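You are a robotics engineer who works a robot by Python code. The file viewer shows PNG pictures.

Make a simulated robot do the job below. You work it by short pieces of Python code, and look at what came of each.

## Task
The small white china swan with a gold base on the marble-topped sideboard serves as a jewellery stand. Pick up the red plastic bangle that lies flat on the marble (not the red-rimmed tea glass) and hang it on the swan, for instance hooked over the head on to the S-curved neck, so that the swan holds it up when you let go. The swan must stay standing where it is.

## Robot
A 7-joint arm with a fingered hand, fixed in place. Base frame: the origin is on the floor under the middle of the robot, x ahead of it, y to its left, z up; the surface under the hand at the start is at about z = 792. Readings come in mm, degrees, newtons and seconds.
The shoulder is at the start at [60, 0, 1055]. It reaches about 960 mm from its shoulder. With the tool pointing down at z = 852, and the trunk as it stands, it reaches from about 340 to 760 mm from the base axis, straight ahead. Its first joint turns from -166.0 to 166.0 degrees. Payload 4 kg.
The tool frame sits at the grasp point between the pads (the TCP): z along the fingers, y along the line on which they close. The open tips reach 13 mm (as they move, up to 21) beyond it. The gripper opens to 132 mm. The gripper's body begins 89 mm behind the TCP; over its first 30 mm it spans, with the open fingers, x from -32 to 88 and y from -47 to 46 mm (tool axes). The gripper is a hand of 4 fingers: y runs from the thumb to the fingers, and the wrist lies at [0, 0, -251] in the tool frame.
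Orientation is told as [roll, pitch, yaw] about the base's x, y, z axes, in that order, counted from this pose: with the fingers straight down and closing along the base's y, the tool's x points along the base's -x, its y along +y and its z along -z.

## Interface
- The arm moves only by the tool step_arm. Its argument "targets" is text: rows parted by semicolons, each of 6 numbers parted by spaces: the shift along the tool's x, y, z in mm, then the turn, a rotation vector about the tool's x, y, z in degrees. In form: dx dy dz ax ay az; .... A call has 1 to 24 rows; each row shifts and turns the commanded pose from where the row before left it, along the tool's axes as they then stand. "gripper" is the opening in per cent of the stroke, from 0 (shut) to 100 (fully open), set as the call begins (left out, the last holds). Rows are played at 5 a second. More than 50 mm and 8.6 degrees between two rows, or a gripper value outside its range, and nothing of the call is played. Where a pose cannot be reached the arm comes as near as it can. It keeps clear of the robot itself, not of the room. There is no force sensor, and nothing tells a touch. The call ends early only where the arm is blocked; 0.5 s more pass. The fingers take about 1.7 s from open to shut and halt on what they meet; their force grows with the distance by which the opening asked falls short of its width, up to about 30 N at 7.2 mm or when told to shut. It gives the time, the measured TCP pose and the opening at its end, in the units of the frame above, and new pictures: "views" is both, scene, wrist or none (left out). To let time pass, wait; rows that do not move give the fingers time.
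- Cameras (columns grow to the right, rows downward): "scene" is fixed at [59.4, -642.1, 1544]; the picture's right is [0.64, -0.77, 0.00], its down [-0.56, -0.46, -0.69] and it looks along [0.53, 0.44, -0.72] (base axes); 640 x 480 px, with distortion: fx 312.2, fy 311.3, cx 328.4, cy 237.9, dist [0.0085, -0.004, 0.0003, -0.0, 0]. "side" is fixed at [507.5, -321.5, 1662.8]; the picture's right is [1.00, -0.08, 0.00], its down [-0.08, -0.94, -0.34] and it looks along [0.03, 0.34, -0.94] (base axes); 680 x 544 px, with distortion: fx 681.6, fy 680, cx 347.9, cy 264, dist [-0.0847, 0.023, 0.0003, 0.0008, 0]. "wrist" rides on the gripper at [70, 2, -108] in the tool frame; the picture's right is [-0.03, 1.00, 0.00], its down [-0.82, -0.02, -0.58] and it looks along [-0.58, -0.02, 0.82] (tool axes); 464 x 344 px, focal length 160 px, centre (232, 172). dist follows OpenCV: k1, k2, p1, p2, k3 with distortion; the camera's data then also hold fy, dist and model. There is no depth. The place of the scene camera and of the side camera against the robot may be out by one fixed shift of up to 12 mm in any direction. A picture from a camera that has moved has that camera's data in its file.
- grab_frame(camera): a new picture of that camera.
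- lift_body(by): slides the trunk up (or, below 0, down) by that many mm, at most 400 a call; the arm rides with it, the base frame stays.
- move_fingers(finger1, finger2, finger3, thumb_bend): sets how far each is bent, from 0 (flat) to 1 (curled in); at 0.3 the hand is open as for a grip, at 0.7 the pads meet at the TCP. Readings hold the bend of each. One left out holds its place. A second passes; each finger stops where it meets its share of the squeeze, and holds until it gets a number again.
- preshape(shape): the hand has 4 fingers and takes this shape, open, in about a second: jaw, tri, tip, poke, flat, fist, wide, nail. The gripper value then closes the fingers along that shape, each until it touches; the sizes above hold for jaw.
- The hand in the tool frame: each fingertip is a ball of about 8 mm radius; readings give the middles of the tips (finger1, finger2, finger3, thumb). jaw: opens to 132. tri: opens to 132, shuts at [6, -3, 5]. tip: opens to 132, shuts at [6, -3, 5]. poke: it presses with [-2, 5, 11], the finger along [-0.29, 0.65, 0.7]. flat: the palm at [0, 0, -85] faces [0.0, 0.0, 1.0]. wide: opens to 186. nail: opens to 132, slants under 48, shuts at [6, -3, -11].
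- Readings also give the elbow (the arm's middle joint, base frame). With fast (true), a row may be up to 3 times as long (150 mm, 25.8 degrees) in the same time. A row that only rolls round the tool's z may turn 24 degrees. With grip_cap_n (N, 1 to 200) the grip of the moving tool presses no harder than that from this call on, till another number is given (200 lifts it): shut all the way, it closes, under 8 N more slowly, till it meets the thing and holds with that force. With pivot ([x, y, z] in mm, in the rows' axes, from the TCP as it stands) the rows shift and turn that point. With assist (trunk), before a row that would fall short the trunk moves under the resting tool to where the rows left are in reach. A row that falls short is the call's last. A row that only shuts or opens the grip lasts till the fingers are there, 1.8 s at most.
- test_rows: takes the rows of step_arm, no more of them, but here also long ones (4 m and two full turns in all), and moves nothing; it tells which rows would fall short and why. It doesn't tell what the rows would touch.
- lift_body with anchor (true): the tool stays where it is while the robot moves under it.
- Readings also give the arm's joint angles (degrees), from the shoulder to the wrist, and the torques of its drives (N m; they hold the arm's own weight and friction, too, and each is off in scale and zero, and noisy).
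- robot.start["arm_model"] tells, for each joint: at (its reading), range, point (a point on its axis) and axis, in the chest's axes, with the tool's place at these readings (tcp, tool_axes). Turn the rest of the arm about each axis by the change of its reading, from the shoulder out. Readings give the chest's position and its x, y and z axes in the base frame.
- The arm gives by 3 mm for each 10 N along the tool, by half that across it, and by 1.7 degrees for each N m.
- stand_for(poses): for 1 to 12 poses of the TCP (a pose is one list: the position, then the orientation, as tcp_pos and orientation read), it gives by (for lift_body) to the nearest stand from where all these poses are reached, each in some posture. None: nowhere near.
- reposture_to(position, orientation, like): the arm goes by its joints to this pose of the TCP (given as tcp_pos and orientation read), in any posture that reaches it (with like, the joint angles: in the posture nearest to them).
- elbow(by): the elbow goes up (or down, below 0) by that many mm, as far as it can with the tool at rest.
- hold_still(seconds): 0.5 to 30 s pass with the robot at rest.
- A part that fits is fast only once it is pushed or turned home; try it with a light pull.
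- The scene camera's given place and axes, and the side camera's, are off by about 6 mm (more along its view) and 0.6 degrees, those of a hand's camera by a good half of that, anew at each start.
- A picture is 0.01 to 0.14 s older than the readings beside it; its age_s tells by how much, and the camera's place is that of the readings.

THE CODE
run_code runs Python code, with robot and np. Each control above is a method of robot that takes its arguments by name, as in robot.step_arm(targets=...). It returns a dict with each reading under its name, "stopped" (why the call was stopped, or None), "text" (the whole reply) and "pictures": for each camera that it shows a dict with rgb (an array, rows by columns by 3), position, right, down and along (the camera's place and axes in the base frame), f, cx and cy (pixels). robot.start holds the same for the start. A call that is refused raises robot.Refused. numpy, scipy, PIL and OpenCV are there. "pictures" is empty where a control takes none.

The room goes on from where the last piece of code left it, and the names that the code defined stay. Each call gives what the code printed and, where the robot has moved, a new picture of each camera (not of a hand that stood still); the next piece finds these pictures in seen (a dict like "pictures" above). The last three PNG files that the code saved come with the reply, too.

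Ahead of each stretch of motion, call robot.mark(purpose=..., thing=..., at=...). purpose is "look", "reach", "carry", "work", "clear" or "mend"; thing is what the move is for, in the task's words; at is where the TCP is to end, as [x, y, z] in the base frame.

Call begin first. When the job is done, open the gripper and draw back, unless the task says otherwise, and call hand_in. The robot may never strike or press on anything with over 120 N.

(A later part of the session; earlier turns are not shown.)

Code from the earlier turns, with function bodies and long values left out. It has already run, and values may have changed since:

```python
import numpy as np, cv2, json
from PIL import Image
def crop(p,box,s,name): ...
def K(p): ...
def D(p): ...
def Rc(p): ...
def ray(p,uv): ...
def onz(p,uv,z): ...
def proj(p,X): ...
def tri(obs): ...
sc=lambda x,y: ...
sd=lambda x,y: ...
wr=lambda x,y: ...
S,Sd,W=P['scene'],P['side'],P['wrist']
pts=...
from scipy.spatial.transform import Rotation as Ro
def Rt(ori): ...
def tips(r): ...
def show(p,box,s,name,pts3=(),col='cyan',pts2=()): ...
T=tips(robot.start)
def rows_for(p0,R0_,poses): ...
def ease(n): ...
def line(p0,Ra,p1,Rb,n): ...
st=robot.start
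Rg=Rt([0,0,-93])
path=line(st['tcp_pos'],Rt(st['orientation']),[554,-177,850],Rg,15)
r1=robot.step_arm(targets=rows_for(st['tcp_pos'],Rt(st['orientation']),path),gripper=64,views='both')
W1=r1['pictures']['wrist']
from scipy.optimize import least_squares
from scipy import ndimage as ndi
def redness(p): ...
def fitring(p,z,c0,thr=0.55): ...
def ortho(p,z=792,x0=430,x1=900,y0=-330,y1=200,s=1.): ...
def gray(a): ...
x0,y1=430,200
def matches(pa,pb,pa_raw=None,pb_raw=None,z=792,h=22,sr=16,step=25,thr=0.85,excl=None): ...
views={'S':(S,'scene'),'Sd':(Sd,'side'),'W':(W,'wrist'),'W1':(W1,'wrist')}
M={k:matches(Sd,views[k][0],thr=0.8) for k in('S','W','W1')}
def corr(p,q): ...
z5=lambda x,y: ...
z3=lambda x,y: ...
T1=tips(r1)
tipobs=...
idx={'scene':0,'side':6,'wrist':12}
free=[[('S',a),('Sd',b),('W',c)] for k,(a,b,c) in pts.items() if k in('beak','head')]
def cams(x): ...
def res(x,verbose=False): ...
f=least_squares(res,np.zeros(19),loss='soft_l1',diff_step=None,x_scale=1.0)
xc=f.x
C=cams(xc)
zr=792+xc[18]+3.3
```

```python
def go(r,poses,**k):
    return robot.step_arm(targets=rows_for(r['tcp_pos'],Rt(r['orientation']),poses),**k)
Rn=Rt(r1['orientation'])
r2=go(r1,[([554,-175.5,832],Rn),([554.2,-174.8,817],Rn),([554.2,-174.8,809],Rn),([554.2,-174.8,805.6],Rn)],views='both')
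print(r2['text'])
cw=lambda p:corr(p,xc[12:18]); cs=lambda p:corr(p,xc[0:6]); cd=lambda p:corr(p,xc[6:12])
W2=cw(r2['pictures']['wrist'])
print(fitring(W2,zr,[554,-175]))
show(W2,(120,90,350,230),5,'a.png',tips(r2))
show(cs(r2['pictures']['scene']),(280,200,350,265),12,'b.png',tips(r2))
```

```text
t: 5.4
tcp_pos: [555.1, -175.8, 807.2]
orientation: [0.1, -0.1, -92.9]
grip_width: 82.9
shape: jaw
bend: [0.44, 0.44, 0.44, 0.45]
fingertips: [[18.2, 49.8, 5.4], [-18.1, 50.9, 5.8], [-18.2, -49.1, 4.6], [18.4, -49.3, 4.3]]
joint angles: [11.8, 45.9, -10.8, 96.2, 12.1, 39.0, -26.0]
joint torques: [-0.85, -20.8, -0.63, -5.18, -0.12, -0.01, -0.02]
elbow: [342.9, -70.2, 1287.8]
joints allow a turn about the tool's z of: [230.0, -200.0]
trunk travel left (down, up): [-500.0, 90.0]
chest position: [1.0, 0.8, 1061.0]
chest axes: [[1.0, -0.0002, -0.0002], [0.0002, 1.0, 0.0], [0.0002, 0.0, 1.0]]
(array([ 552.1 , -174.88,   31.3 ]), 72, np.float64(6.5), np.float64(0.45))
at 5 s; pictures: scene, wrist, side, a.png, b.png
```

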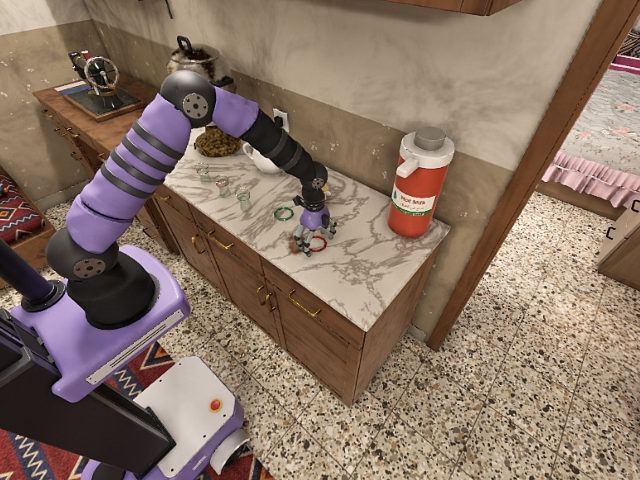

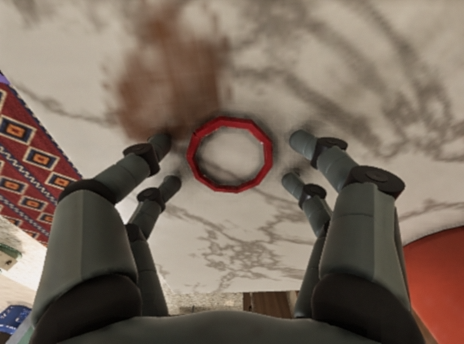

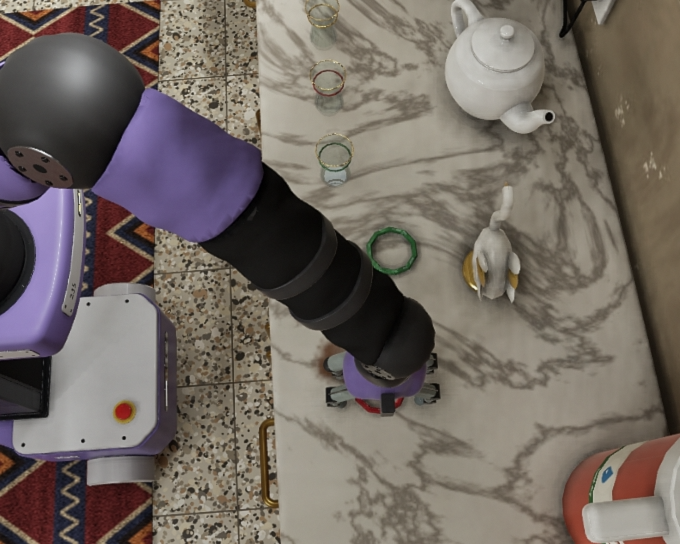

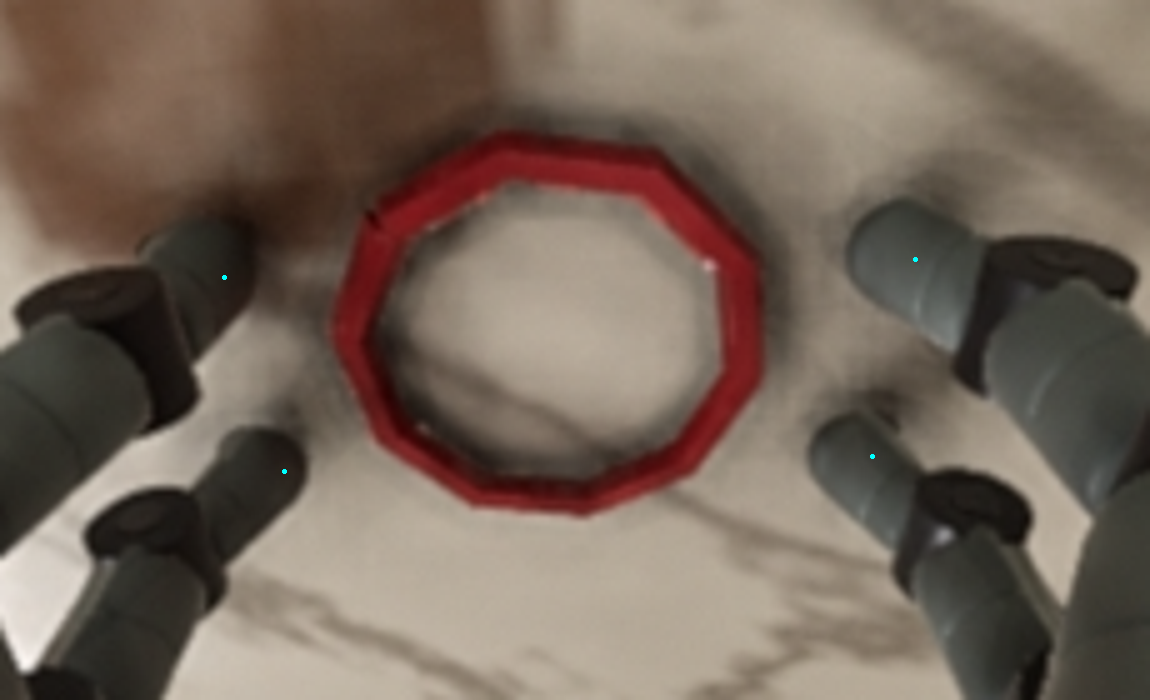

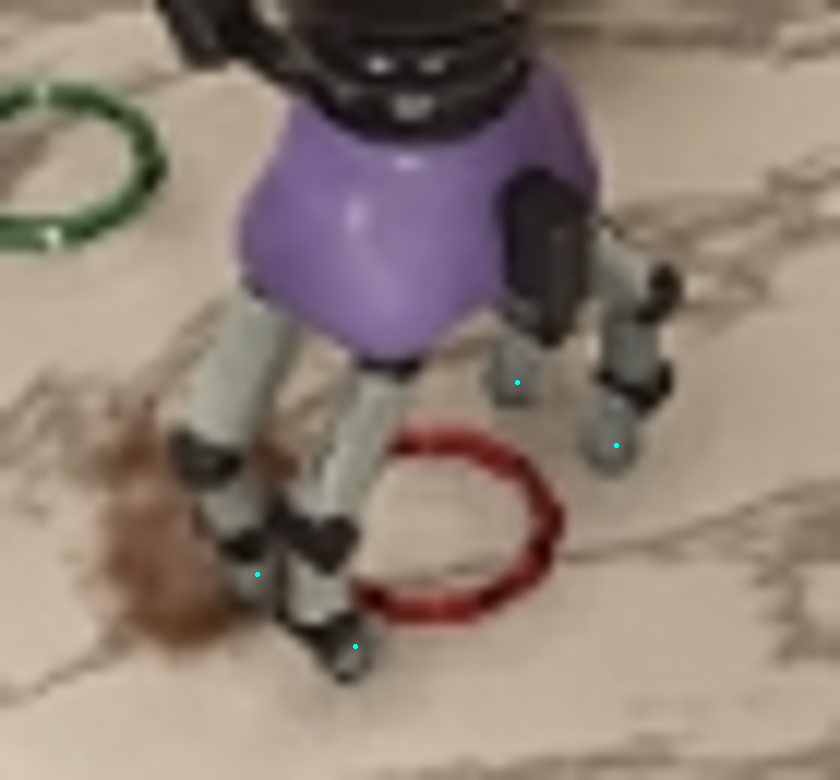

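```python
r3=robot.step_arm(targets='0.3 -0.5 2.2 0 0 0')
print(r3['text'])
r4=robot.step_arm(targets='0 0 0 0 0 0',gripper=0,grip_cap_n=5,views='both')
print(r4['text'])
W4=cw(r4['pictures']['wrist'])
print(fitring(W4,zr,[554,-175]))
show(W4,(120,90,350,230),5,'a.png',tips(r4))
```

```text
t: 5.7
tcp_pos: [554.9, -175.7, 807.0]
orientation: [0.2, -0.2, -92.9]
grip_width: 82.9
shape: jaw
bend: [0.44, 0.44, 0.44, 0.45]
fingertips: [[18.2, 49.8, 5.4], [-18.1, 50.9, 5.8], [-18.2, -49.1, 4.6], [18.4, -49.3, 4.3]]
joint angles: [11.8, 45.9, -10.8, 96.3, 12.2, 38.8, -26.0]
joint torques: [-2.71, -18.18, -0.41, -3.86, 0.05, 0.29, 0.08]
elbow: [342.4, -66.9, 1286.8]
joints allow a turn about the tool's z of: [230.0, -200.0]
trunk travel left (down, up): [-500.0, 90.0]
chest position: [0.9, 0.8, 1061.0]
chest axes: [[1.0, -0.0002, 0.0], [0.0002, 1.0, 0.0], [0.0, 0.0, 1.0]]
t: 7.6
tcp_pos: [553.7, -173.9, 807.4]
orientation: [0.3, 0.0, -92.9]
grip_width: 55.7
shape: jaw
bend: [0.52, 0.52, 0.53, 0.54]
fingertips: [[18.5, 37.8, 4.8], [-18.0, 36.8, 5.1], [-17.8, -35.7, 4.6], [17.9, -33.8, 5.5]]
joint angles: [11.8, 45.7, -10.7, 96.5, 12.2, 38.7, -26.0]
joint torques: [-0.94, -18.59, -0.32, -4.61, -0.12, 0.0, -0.11]
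elbow: [345.2, -65.9, 1287.1]
joints allow a turn about the tool's z of: [230.0, -200.0]
trunk travel left (down, up): [-500.0, 90.0]
chest position: [0.7, 0.9, 1061.0]
chest axes: [[1.0, -0.0002, 0.0001], [0.0002, 1.0, -0.0001], [-0.0001, 0.0001, 1.0]]
(array([ 553.67, -173.87,   31.22]), 72, np.float64(6.75), np.float64(0.48))
at 8 s; pictures: scene, wrist, side, a.png
```

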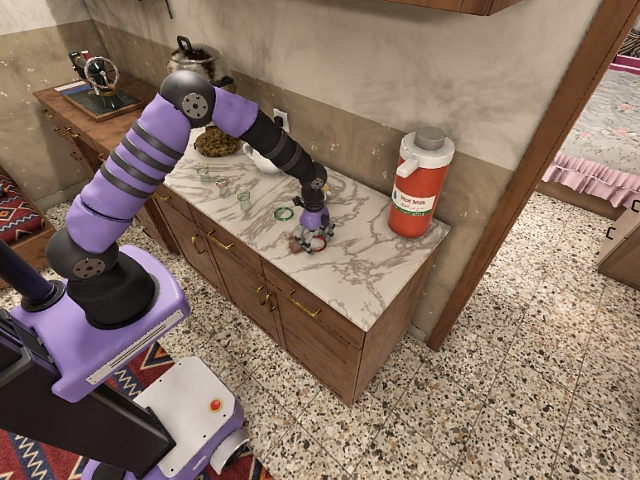

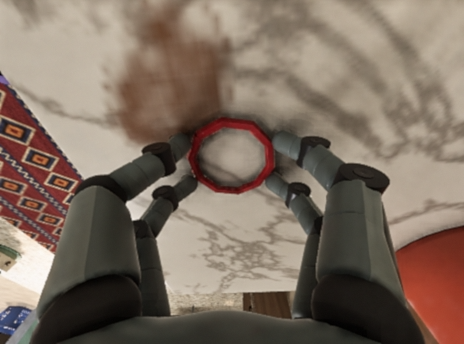

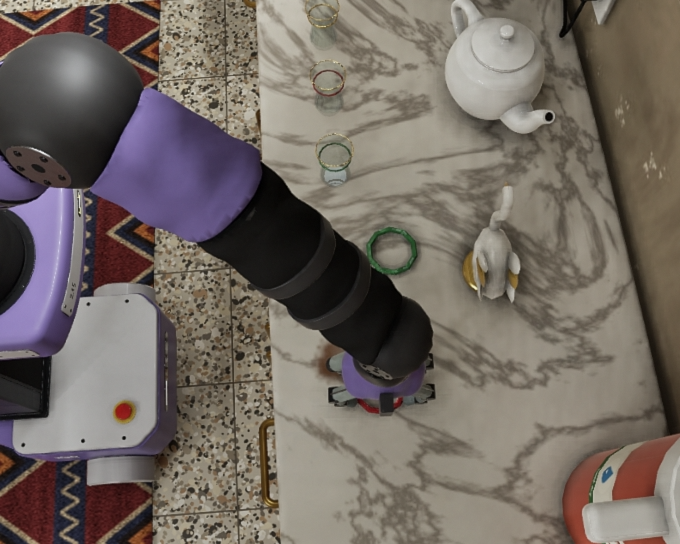

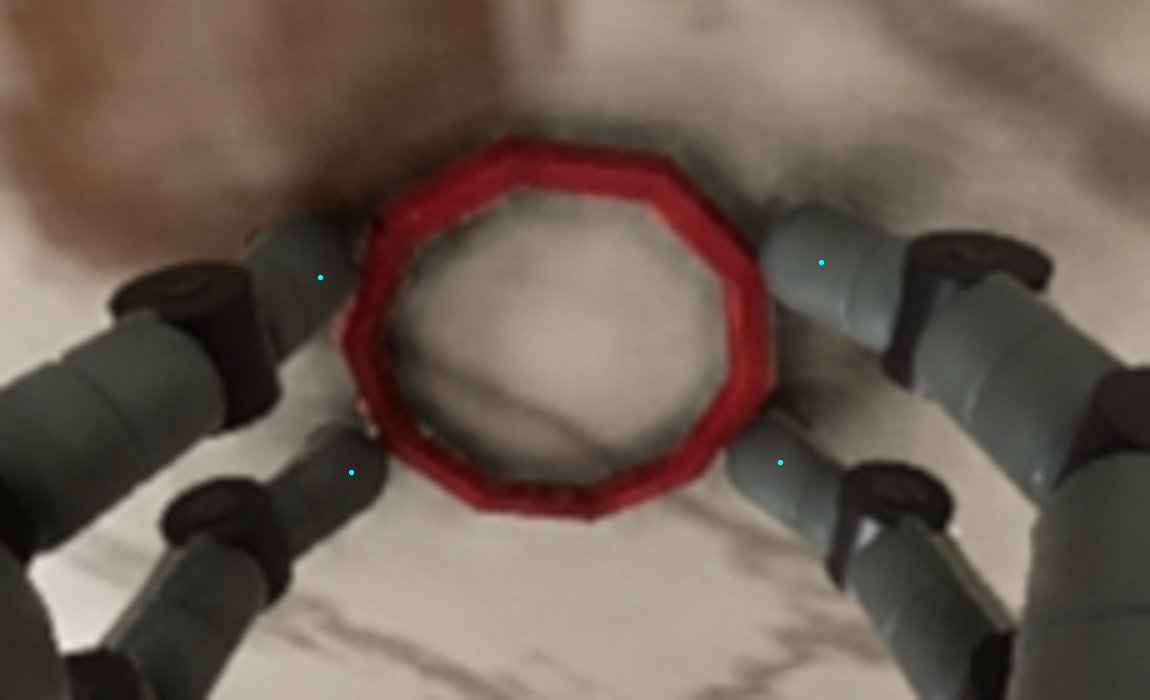

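```python
robot.mark(purpose='carry',thing='red plastic bangle',at=[723,18,965])
r5=robot.step_arm(targets='0 0 -5 0 0 0; 0 0 -8 0 0 0; 0 0 -12 0 0 0; 0 0 -15 0 0 0',views='both')
print(r5['text'])
W5=cw(r5['pictures']['wrist'])
print(fitring(W5,r5['tcp_pos'][2]-11,r5['tcp_pos'][:2]))
show(W5,(120,90,350,230),5,'a.png',tips(r5))
```

```text
t: 8.9
tcp_pos: [553.9, -174.6, 845.6]
orientation: [0.0, -0.2, -93.0]
grip_width: 26.6
shape: jaw
bend: [0.61, 0.62, 0.62, 0.63]
fingertips: [[18.0, 22.1, 4.6], [-17.6, 21.0, 5.6], [-18.9, -22.1, 4.9], [18.9, -20.4, 4.7]]
joint angles: [11.2, 41.7, -11.6, 96.1, 11.1, 43.2, -25.1]
joint torques: [-1.24, -19.51, -1.17, -6.09, -0.11, 0.19, -0.01]
elbow: [329.0, -62.8, 1307.6]
joints allow a turn about the tool's z of: [230.0, -200.0]
trunk travel left (down, up): [-500.0, 90.0]
chest position: [1.2, 0.8, 1061.0]
chest axes: [[1.0, -0.0002, -0.0004], [0.0002, 1.0, 0.0], [0.0004, 0.0, 1.0]]
(array([ 553.8 , -156.78,   23.56]), 24, np.float64(4.625), np.float64(0.78))
at 10 s; pictures: scene, wrist, side, a.png
```

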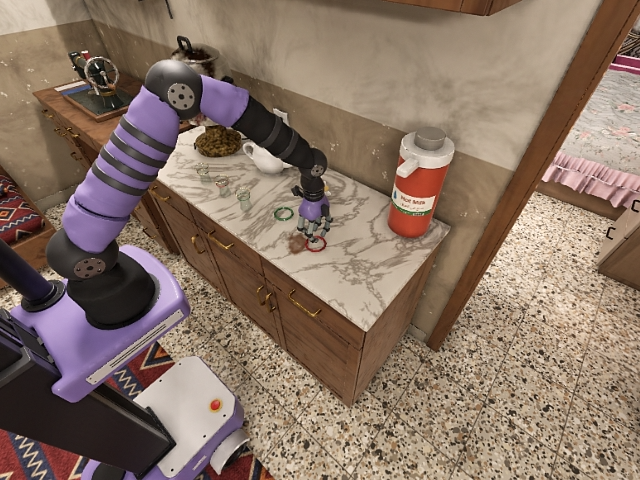

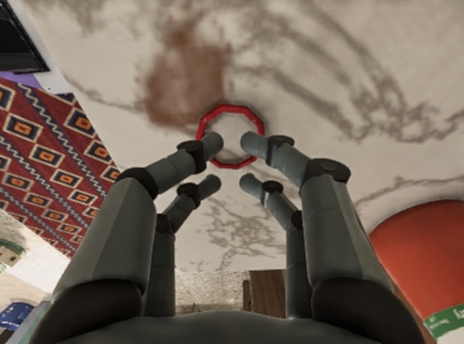

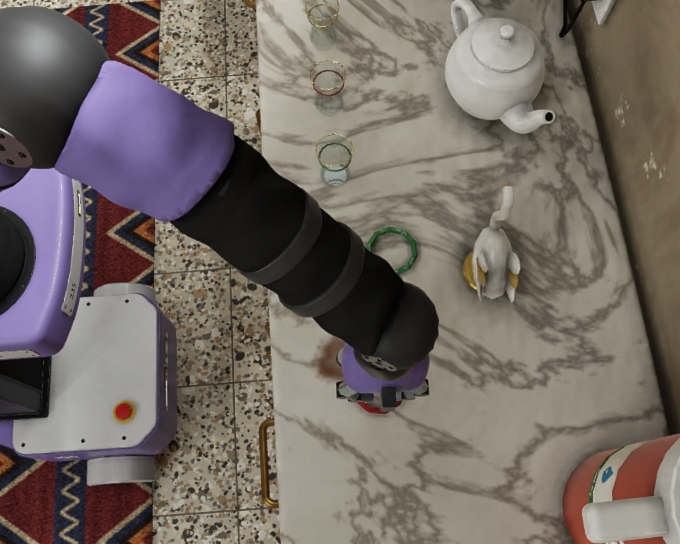

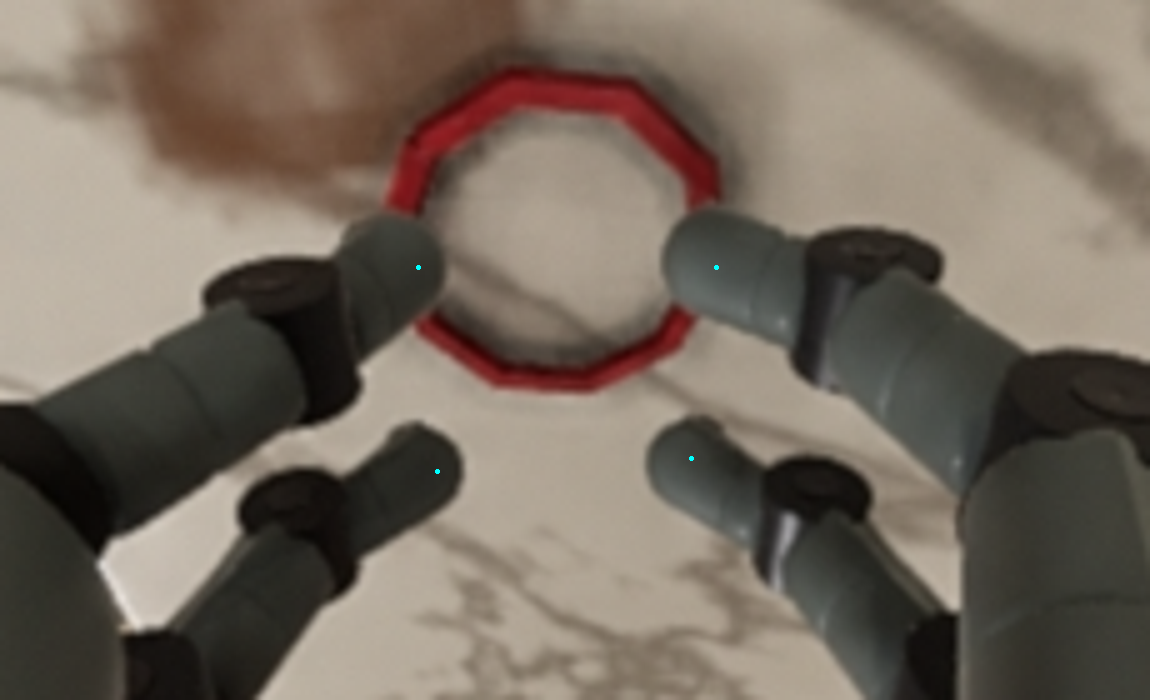

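```python
def ringpts(p,z,c0,thr=0.55,step=3):
    rd=redness(p); out=[]
    rr=np.arange(20,44,0.2)
    for th in np.radians(np.arange(0,360,step)):
        X=np.c_[c0[0]+rr*np.cos(th),c0[1]+rr*np.sin(th),np.full(len(rr),z)]
        uv=proj(p,X); v=ndi.map_coordinates(rd,[uv[:,1],uv[:,0]],order=1)
        if v.max()<thr: continue
        m=v>max(0.5*(v.max()+0.15),0.45)
        if m.sum()*.2<4.5: continue
        r=rr[m].mean(); out.append([c0[0]+r*np.cos(th),c0[1]+r*np.sin(th)])
    return np.array(out)
def fitpoly(out,c0):
    best=[]
    for n in(10,11,12):
        for a0 in np.arange(0,360/n,6):
            def e(q):
                d=out-q[:2];th=np.degrees(np.arctan2(d[:,1],d[:,0]));w=360/n
                return np.hypot(*d.T)*np.cos(np.radians((th-q[3]+w/2)%w-w/2))-q[2]
            f=least_squares(e,[c0[0],c0[1],30.5,a0],loss='soft_l1',f_scale=.4); best.append((f.cost,n,f.x.round(2)))
    return sorted(best,key=lambda t:t[0])[0]
for p in (C['W1'],W2,W4,W5): print(fitpoly(ringpts(p,795.3,[554,-175]),[554,-175]))
robot.mark(purpose='mend',thing='red plastic bangle',at=[523,-175,800])
r6=robot.preshape(shape='nail'); print(r6['text'])
```

```text
(np.float64(1.01813657440921), 10, array([ 553.9 , -175.37,   30.72,   42.25]))
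(np.float64(2.431789385231409), 10, array([ 552.06, -175.48,   31.1 ,    6.84]))
(np.float64(4.126161131988833), 10, array([ 553.59, -174.47,   31.01,    6.39]))
(np.float64(1.1460880085338143), 10, array([ 552.03, -173.57,   30.72,    8.4 ]))
t: 10.6
tcp_pos: [553.9, -174.4, 845.5]
orientation: [0.0, -0.2, -93.0]
grip_width: 123.4
shape: nail
bend: [0.31, 0.32, 0.32, 0.32]
fingertips: [[18.8, 72.6, 5.7], [-18.2, 71.1, 7.0], [-18.1, -69.2, 5.9], [19.2, -71.9, 6.7]]
joint angles: [11.2, 41.7, -11.6, 96.1, 11.1, 43.2, -25.1]
joint torques: [-1.54, -19.8, -0.93, -6.23, -0.17, 0.09, 0.07]
elbow: [327.5, -58.6, 1302.1]
trunk travel left (down, up): [-500.0, 90.0]
chest position: [1.0, 0.8, 1061.0]
chest axes: [[1.0, -0.0002, -0.0002], [0.0002, 1.0, 0.0], [0.0002, 0.0, 1.0]]
at 11 s; pictures: scene, wrist, side
```

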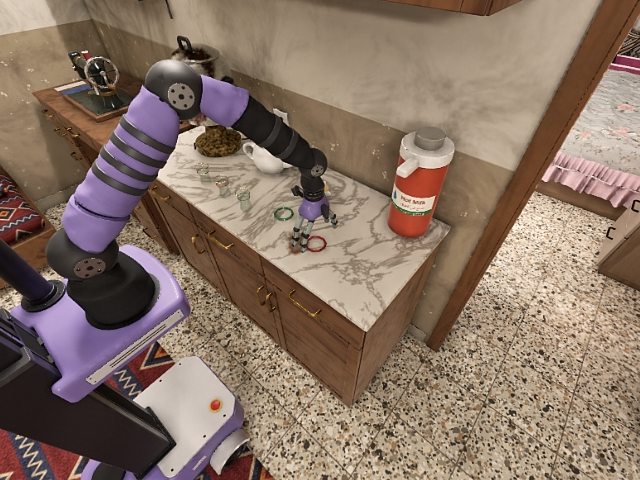

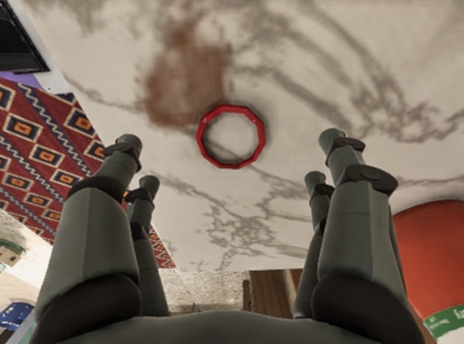

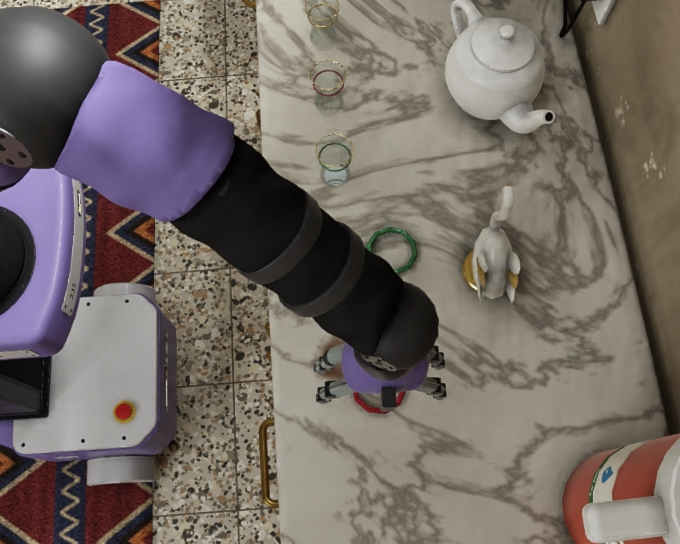

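```python
W6=cw(r6['pictures']['wrist']); print(fitpoly(ringpts(W6,795.3,[554,-175]),[554,-175]))
Rp=Rt([0,0,-81.8])
pin=np.array([553-30.7*np.cos(np.radians(8.2)),-174-30.7*np.sin(np.radians(8.2)),795.2])
tg=pin-Rp@np.array([6,-3,0]); tg[2]=826
print(tg)
robot.mark(purpose='mend',thing='red plastic bangle',at=[float(tg[0]),float(tg[1]),795])
path=line(r6['tcp_pos'],Rt(r6['orientation']),tg,Rp,8)
r7=go(r6,path,gripper=13,grip_cap_n=200,views='both'); print(r7['text'])
W7=cw(r7['pictures']['wrist'])
show(W7,(120,70,350,240),5,'a.png',tips(r7))
show(cs(r7['pictures']['scene']),(270,200,345,265),12,'b.png',tips(r7))
```

```text
Traceback (most recent call last):
  File "code12", line 2, in <module>
    W6=cw(r6['pictures']['wrist']); print(fitpoly(ringpts(W6,795.3,[554,-175]),[554,-175]))
          ~~~~~~~~~~~~~~^^^^^^^^^
KeyError: 'wrist'
at 11 s; pictures: none, as the robot has not moved
```

```python
W6=cw(seen['wrist']); print(fitpoly(ringpts(W6,795.3,[554,-175]),[554,-175]))
Rp=Rt([0,0,-81.8])
pin=np.array([553-30.7*np.cos(np.radians(8.2)),-174-30.7*np.sin(np.radians(8.2)),795.2])
tg=pin-Rp@np.array([6,-3,0]); tg[2]=826
print(tg)
robot.mark(purpose='mend',thing='red plastic bangle',at=[float(tg[0]),float(tg[1]),795])
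path=line(r6['tcp_pos'],Rt(r6['orientation']),tg,Rp,8)
r7=go(r6,path,gripper=13,grip_cap_n=200,views='both'); print(r7['text'])
W7=cw(r7['pictures']['wrist'])
show(W7,(120,70,350,240),5,'a.png',tips(r7))
show(cs(r7['pictures']['scene']),(270,200,345,265),12,'b.png',tips(r7))
```

```text
(np.float64(1.4622253476614233), 10, array([ 551.81, -173.92,   30.83,    8.31]))
[ 526.43897201 -183.88947885  826.        ]
t: 12.8
tcp_pos: [527.6, -183.8, 824.7]
orientation: [-0.1, -0.1, -81.9]
grip_width: 24.0
shape: nail
bend: [0.7, 0.7, 0.7, 0.5]
fingertips: [[17.4, 17.1, -10.2], [-17.8, 16.9, -12.0], [-18.5, -16.9, -11.3], [17.5, -24.5, -10.7]]
joint angles: [15.4, 41.2, -8.2, 101.3, 8.5, 38.0, -36.6]
joint torques: [-0.84, -19.13, -0.56, -5.53, -0.19, 0.06, -0.05]
elbow: [320.1, -76.6, 1307.4]
joints allow a turn about the tool's z of: [250.0, -190.0]
trunk travel left (down, up): [-500.0, 90.0]
chest position: [1.0, 0.8, 1061.0]
chest axes: [[1.0, -0.0002, -0.0002], [0.0002, 1.0, 0.0], [0.0002, 0.0, 1.0]]
at 13 s; pictures: scene, wrist, side, a.png, b.png
```

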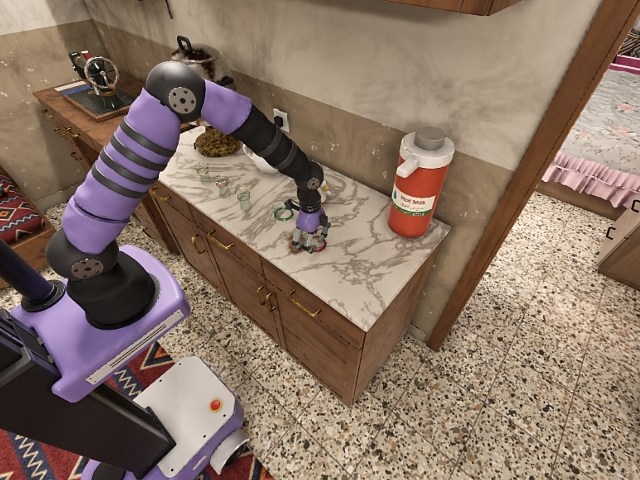

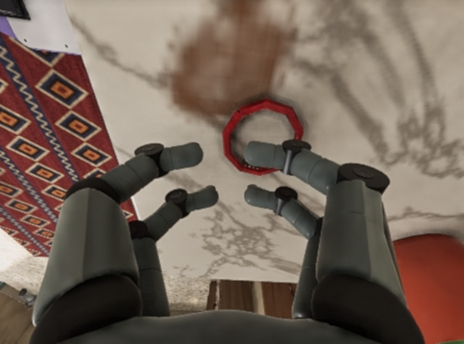

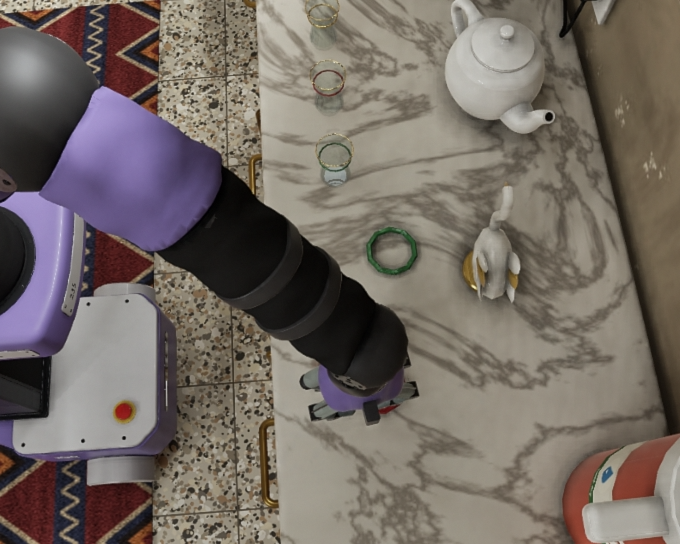

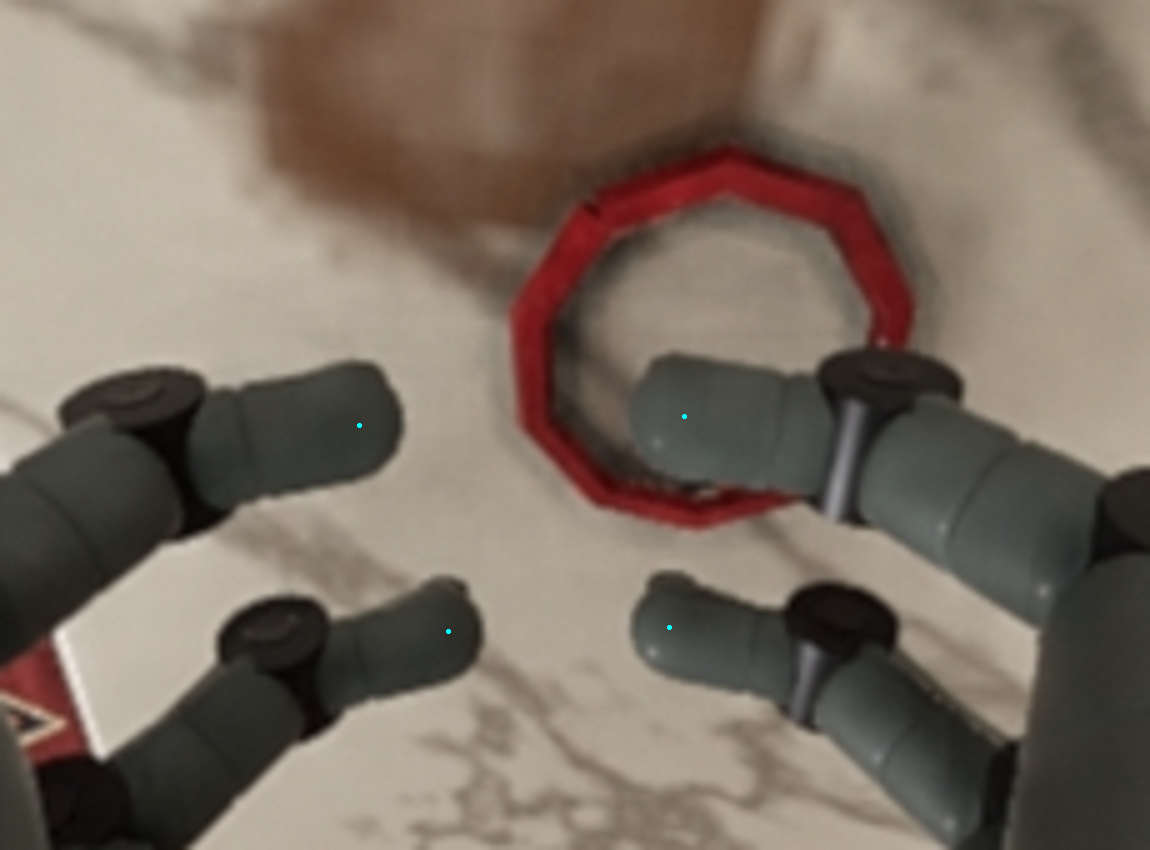

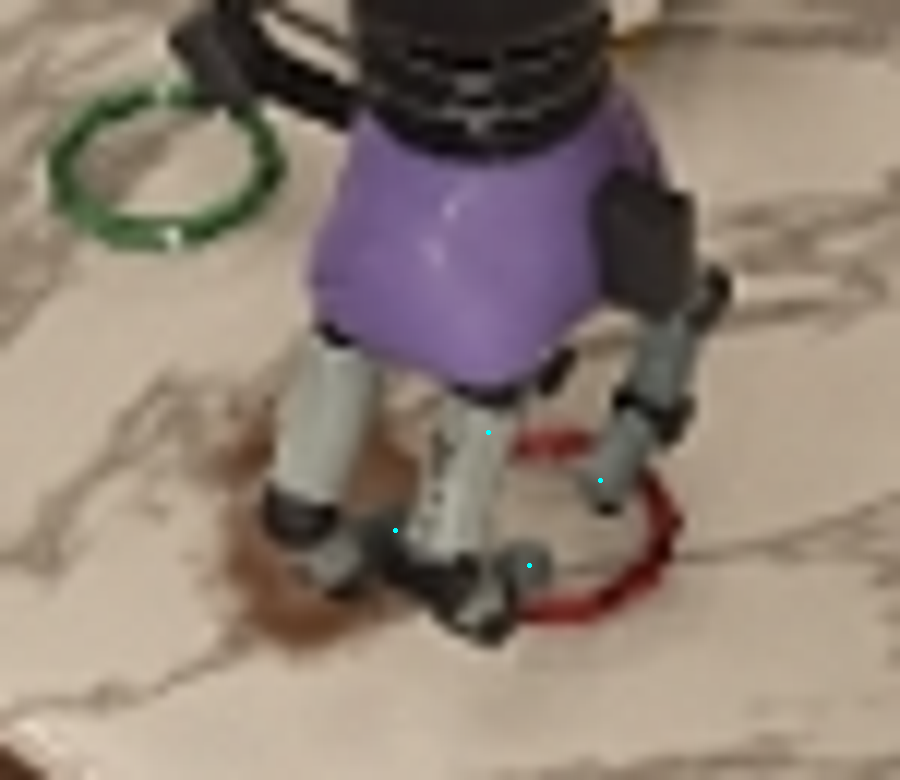

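```python
def totool(r,X): return (np.array(X)-r['tcp_pos'])@Rt(r['orientation'])
def onplane_tool(r,p,uv,x):
    o,d=ray(p,uv);o=totool(r,o);d=d@Rt(r['orientation']);return (o+d*(x-o[0])/d[0]).round(1)
g=robot.grab_frame(camera='wrist'); print(g.get('text'))
Wn=cw(g['pictures']['wrist'])
z7=lambda x,y:(120+x/5-.5,70+y/5-.5)
print('DIP1',onplane_tool(r7,W7,z7(890,375),27),'DIPth',onplane_tool(r7,W7,z7(133,398),27),'DIP2',onplane_tool(r7,W7,z7(842,610),-9),'DIP3',onplane_tool(r7,W7,z7(275,628),-9))
print('PIP1',onplane_tool(r7,W7,(366,175),29),'PIPth',onplane_tool(r7,W7,(89,186),29))
show(Wn,(20,80,440,344),3,'a.png')
# swan profile in its own plane
hd=np.radians(10.5); u_s=np.array([np.sin(hd),np.cos(hd),0]); n_s=np.array([np.cos(hd),-np.sin(hd),0]); o_s=np.array([723.7,27.5,0])
def profile(p,off=0,a0=-120,a1=40,z0=785,z1=950,s=0.25):
    A,Z=np.meshgrid(np.arange(a0,a1,s),np.arange(z1,z0,-s))
    X=o_s+A.ravel()[:,None]*u_s+off*n_s+Z.ravel()[:,None]*np.array([0,0,1.])
    uv=proj(p,X).reshape(*A.shape,2).astype(np.float32)
    im=cv2.remap(p['rgb'],uv[...,0],uv[...,1],cv2.INTER_CUBIC).copy()
    for a in range(a0,a1,20): cv2.line(im,(int((a-a0)/s),0),(int((a-a0)/s),im.shape[0]),(0,120,255),1); cv2.putText(im,str(a),(int((a-a0)/s)+2,12),0,.45,(0,0,255))
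    for z in range(800,z1,20): cv2.line(im,(0,int((z1-z)/s)),(im.shape[1],int((z1-z)/s)),(0,120,255),1); cv2.putText(im,str(z),(0,int((z1-z)/s)-2),0,.45,(0,0,255))
    return im
Image.fromarray(np.hstack([profile(C[k]) for k in('W','S','Sd')])).save('b.png')
```

```text
taken
DIP1 [ 27.   38.2 -19.3] DIPth [ 27.  -46.3 -20.5] DIP2 [ -9.   39.5 -18.4] DIP3 [ -9.  -39.  -19.8]
PIP1 [ 29.   53.5 -51.1] PIPth [ 29.  -52.4 -54.3]
at 13 s; pictures: a.png, b.png
```

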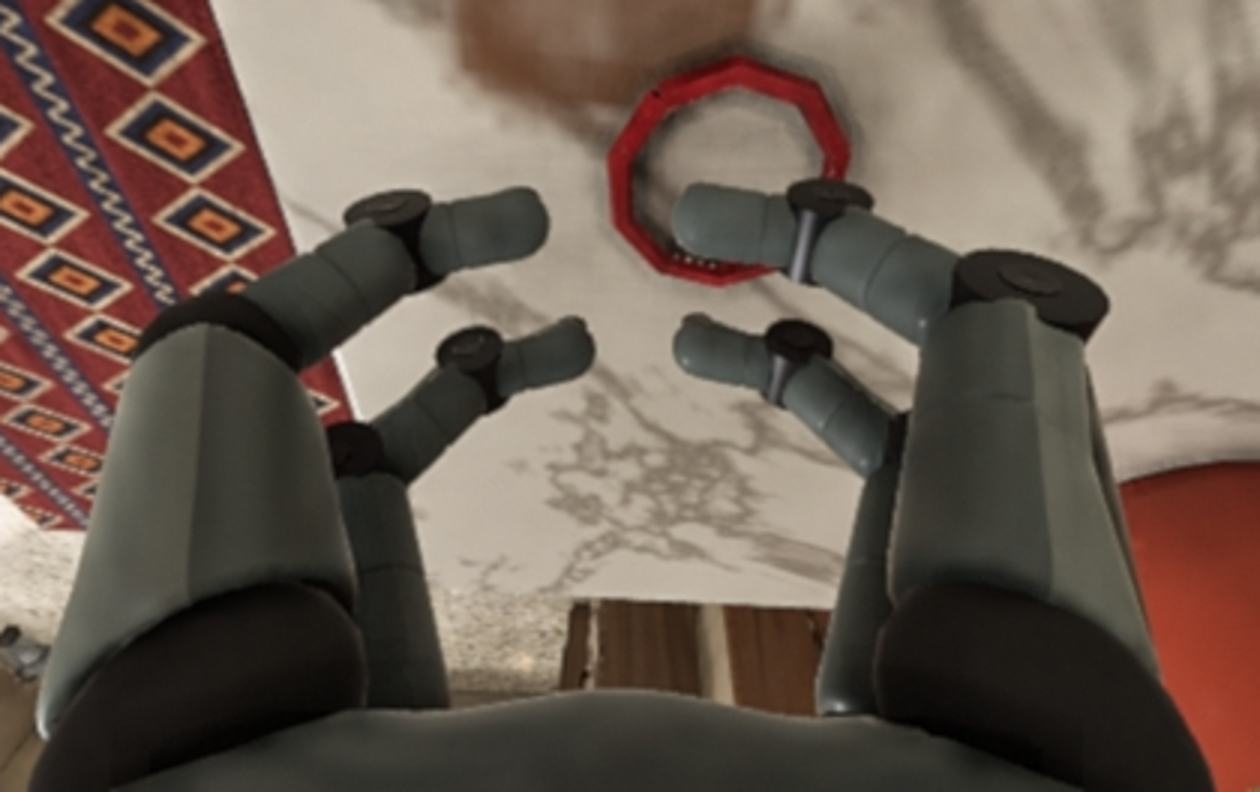

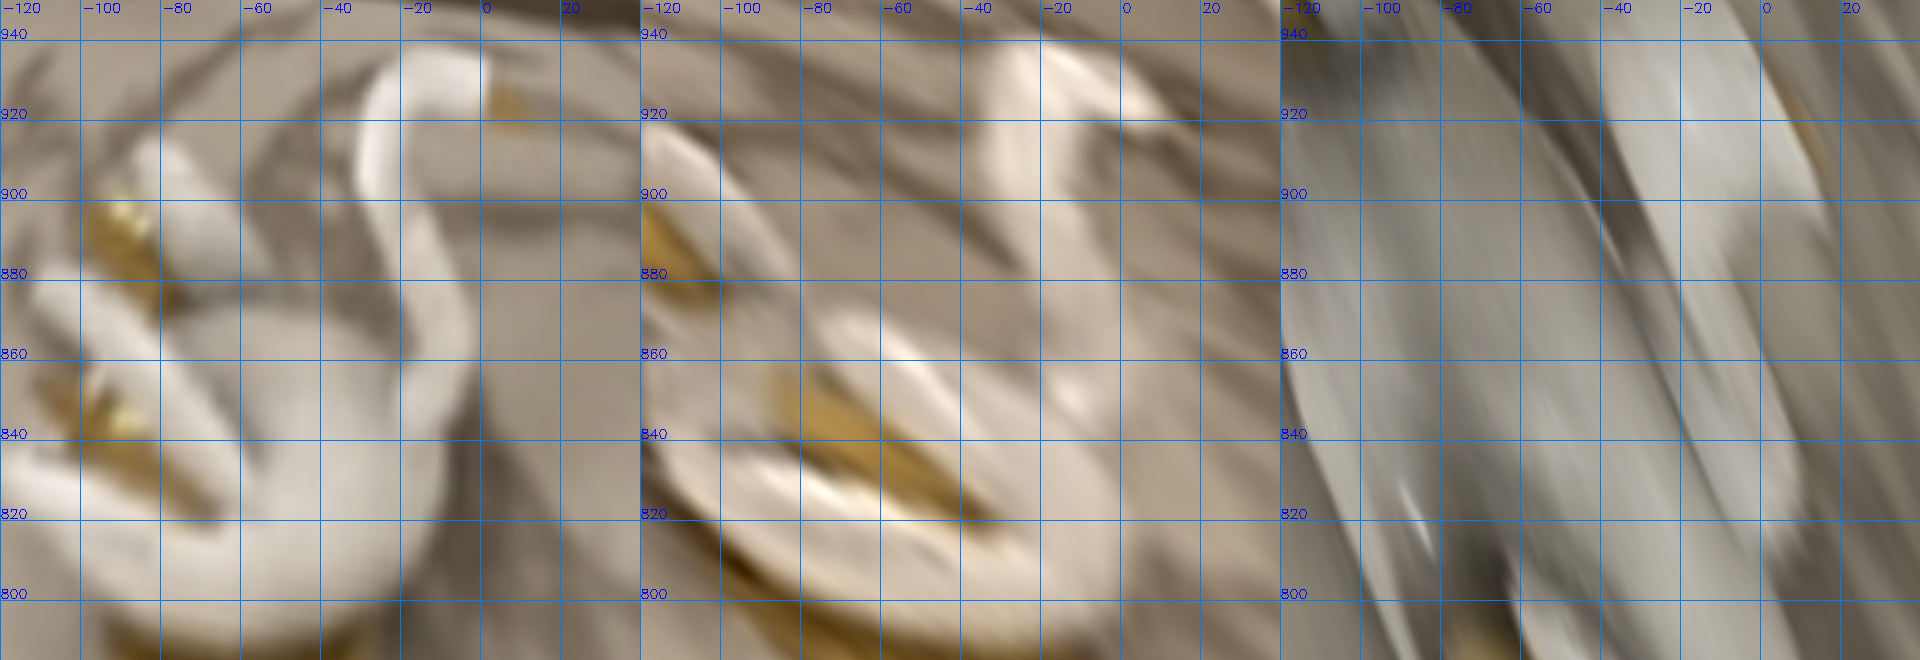

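```python
print('nail2',onplane_tool(r7,W7,z7(668,574),-14),'nail3',onplane_tool(r7,W7,z7(448,578),-14))
Rq=Rt([0,0,-99.7])
robot.mark(purpose='mend',thing='red plastic bangle',at=[553,-174,795])
path=line(r7['tcp_pos'],Rt(r7['orientation']),[553,-174,822],Rq,6)
r8=go(r7,path,gripper=50,views='both'); print(r8['text'])
W8=cw(r8['pictures']['wrist'])
print(fitpoly(ringpts(W8,795.3,[553,-174]),[553,-174]))
show(W8,(120,70,350,240),5,'a.png',tips(r8))
show(cs(r8['pictures']['scene']),(280,200,355,265),12,'b.png',tips(r8))
```

```text
nail2 [-14.   17.3  -4. ] nail3 [-14.  -17.4  -3.9]
t: 14.4
tcp_pos: [550.3, -173.8, 823.2]
orientation: [0.1, 0.2, -99.7]
grip_width: 66.4
shape: nail
bend: [0.51, 0.51, 0.51, 0.44]
fingertips: [[18.1, 40.6, 1.1], [-17.9, 40.9, 1.1], [-18.4, -40.6, 1.6], [19.2, -40.9, 2.1]]
joint angles: [11.0, 43.8, -12.3, 97.0, 13.4, 40.6, -20.6]
joint torques: [-1.27, -19.71, -1.61, -5.61, -0.14, 0.07, 0.05]
elbow: [337.1, -59.9, 1300.1]
joints allow a turn about the tool's z of: [230.0, -210.0]
trunk travel left (down, up): [-500.0, 90.0]
chest position: [1.1, 0.9, 1061.0]
chest axes: [[1.0, -0.0002, -0.0003], [0.0002, 1.0, -0.0001], [0.0003, 0.0001, 1.0]]
(np.float64(2.5567912213353066), 10, array([ 553.16, -174.51,   31.19,   43.33]))
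at 14 s; pictures: scene, wrist, side, a.png, b.png
```

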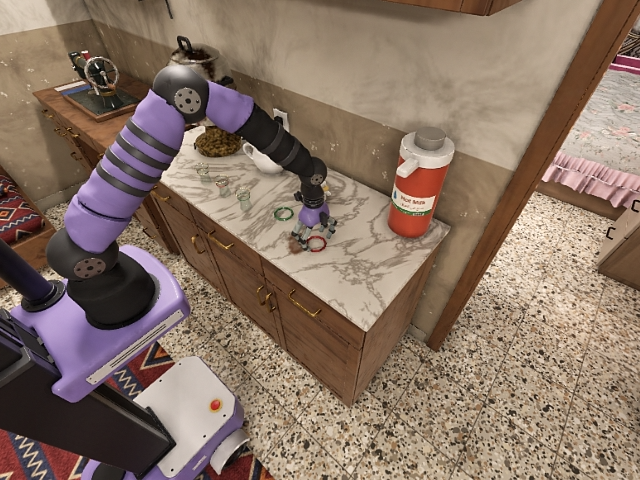

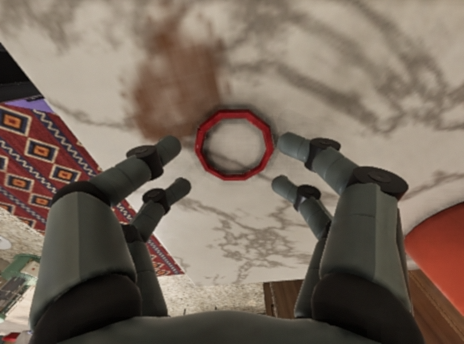

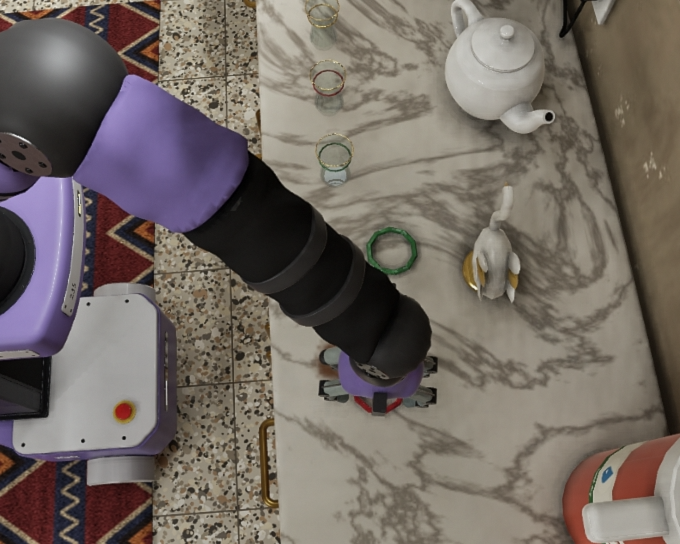

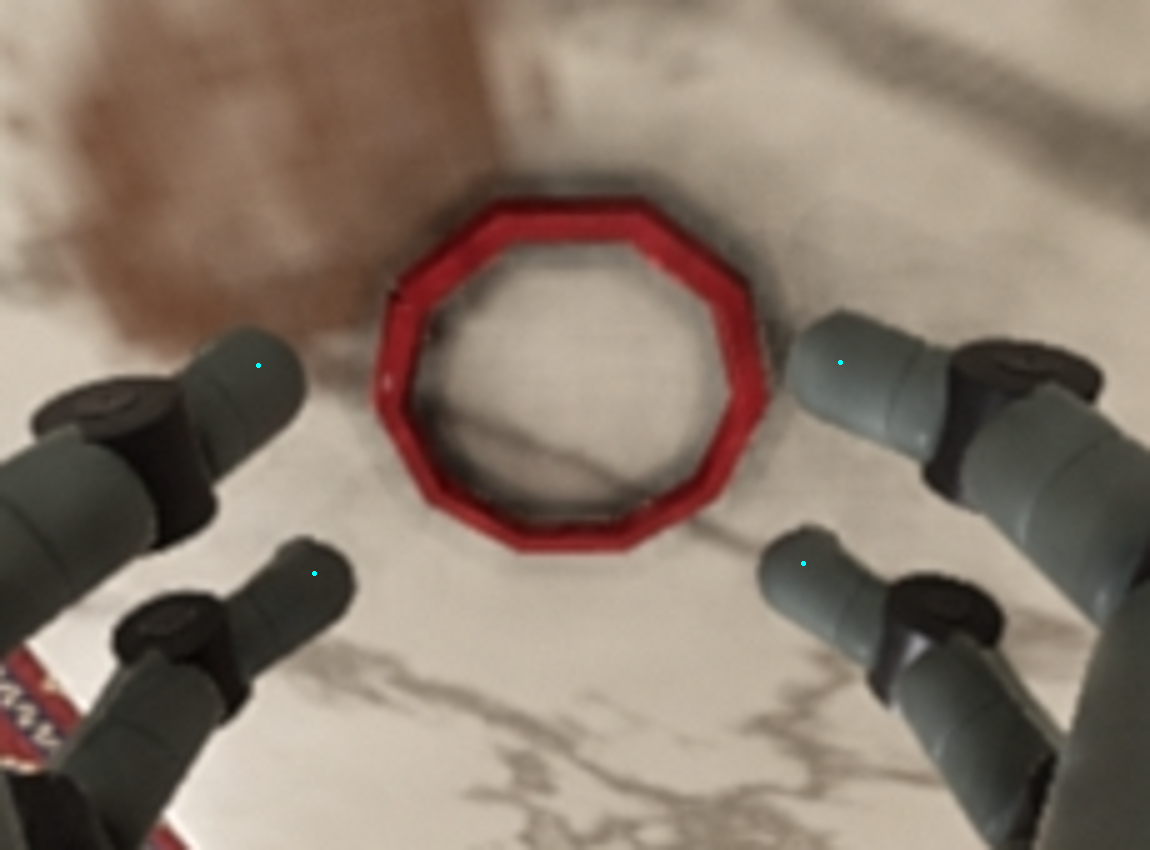

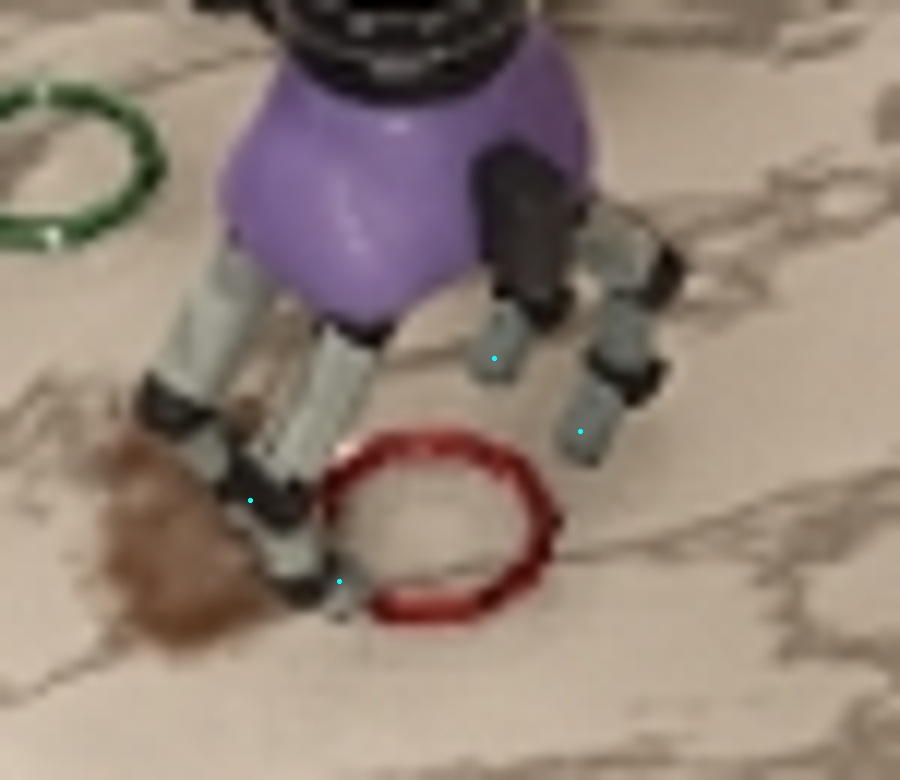

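```python
print('DIP',onplane_tool(r8,W8,z7(1030,368),27),onplane_tool(r8,W8,z7(110,405),27),onplane_tool(r8,W8,z7(945,603),-9))
Rn=Rt(r8['orientation'])
r9=go(r8,[([553,-174.3,815],Rq),([553.2,-174.4,808],Rq),([553.2,-174.4,805],Rq)],views='wrist')
print(r9['text'])
W9=cw(r9['pictures']['wrist']); print(fitpoly(ringpts(W9,795.3,[553,-174]),[553,-174]))
r10=robot.step_arm(targets='0 0 3 0 0 0; 0 0 3 0 0 0',gripper=44.5,views='wrist')
print(r10['text'])
W10=cw(r10['pictures']['wrist']); print(fitpoly(ringpts(W10,795.3,[553,-174]),[553,-174]))
show(W9,(140,95,330,225),6,'a.png',tips(r9))
show(W10,(140,95,330,225),6,'b.png',tips(r10))
```

```text
DIP [ 27.   53.9 -20.4] [ 27.  -47.  -24.3] [ -9.   54.1 -18.9]
t: 15.4
tcp_pos: [553.4, -174.8, 804.7]
orientation: [0.1, 0.2, -99.6]
grip_width: 66.4
shape: nail
bend: [0.51, 0.51, 0.51, 0.44]
fingertips: [[18.1, 40.6, 1.1], [-17.9, 40.9, 1.1], [-18.4, -40.6, 1.6], [19.2, -40.9, 2.1]]
joint angles: [11.3, 46.1, -11.7, 96.3, 13.8, 38.9, -20.8]
joint torques: [-1.17, -20.72, -1.14, -5.22, -0.17, 0.0, -0.02]
elbow: [343.8, -64.4, 1285.7]
joints allow a turn about the tool's z of: [230.0, -210.0]
trunk travel left (down, up): [-500.0, 90.0]
chest position: [1.0, 0.8, 1061.0]
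chest axes: [[1.0, -0.0002, -0.0002], [0.0002, 1.0, 0.0], [0.0002, 0.0, 1.0]]
(np.float64(2.1954264749011836), 10, array([ 552.26, -175.77,   31.02,    8.1 ]))
t: 16.3
tcp_pos: [554.4, -174.9, 800.5]
orientation: [0.1, 0.2, -99.6]
grip_width: 60.5
shape: nail
bend: [0.55, 0.56, 0.55, 0.41]
fingertips: [[17.9, 34.6, -1.3], [-18.7, 33.6, -1.9], [-18.6, -36.0, -1.9], [17.7, -35.9, -1.1]]
joint angles: [11.5, 46.6, -11.5, 96.3, 13.9, 38.5, -20.9]
joint torques: [-1.03, -18.45, -0.64, -4.84, -0.15, -0.02, 0.01]
elbow: [346.6, -65.6, 1281.7]
joints allow a turn about the tool's z of: [230.0, -210.0]
trunk travel left (down, up): [-500.0, 90.0]
chest position: [0.7, 0.9, 1061.1]
chest axes: [[1.0, -0.0002, 0.0001], [0.0002, 1.0, -0.0001], [-0.0001, 0.0001, 1.0]]
(np.float64(4.778302776834984), 10, array([ 551.92, -176.27,   31.31,    7.28]))
at 16 s; pictures: scene, wrist, side, a.png, b.png
```

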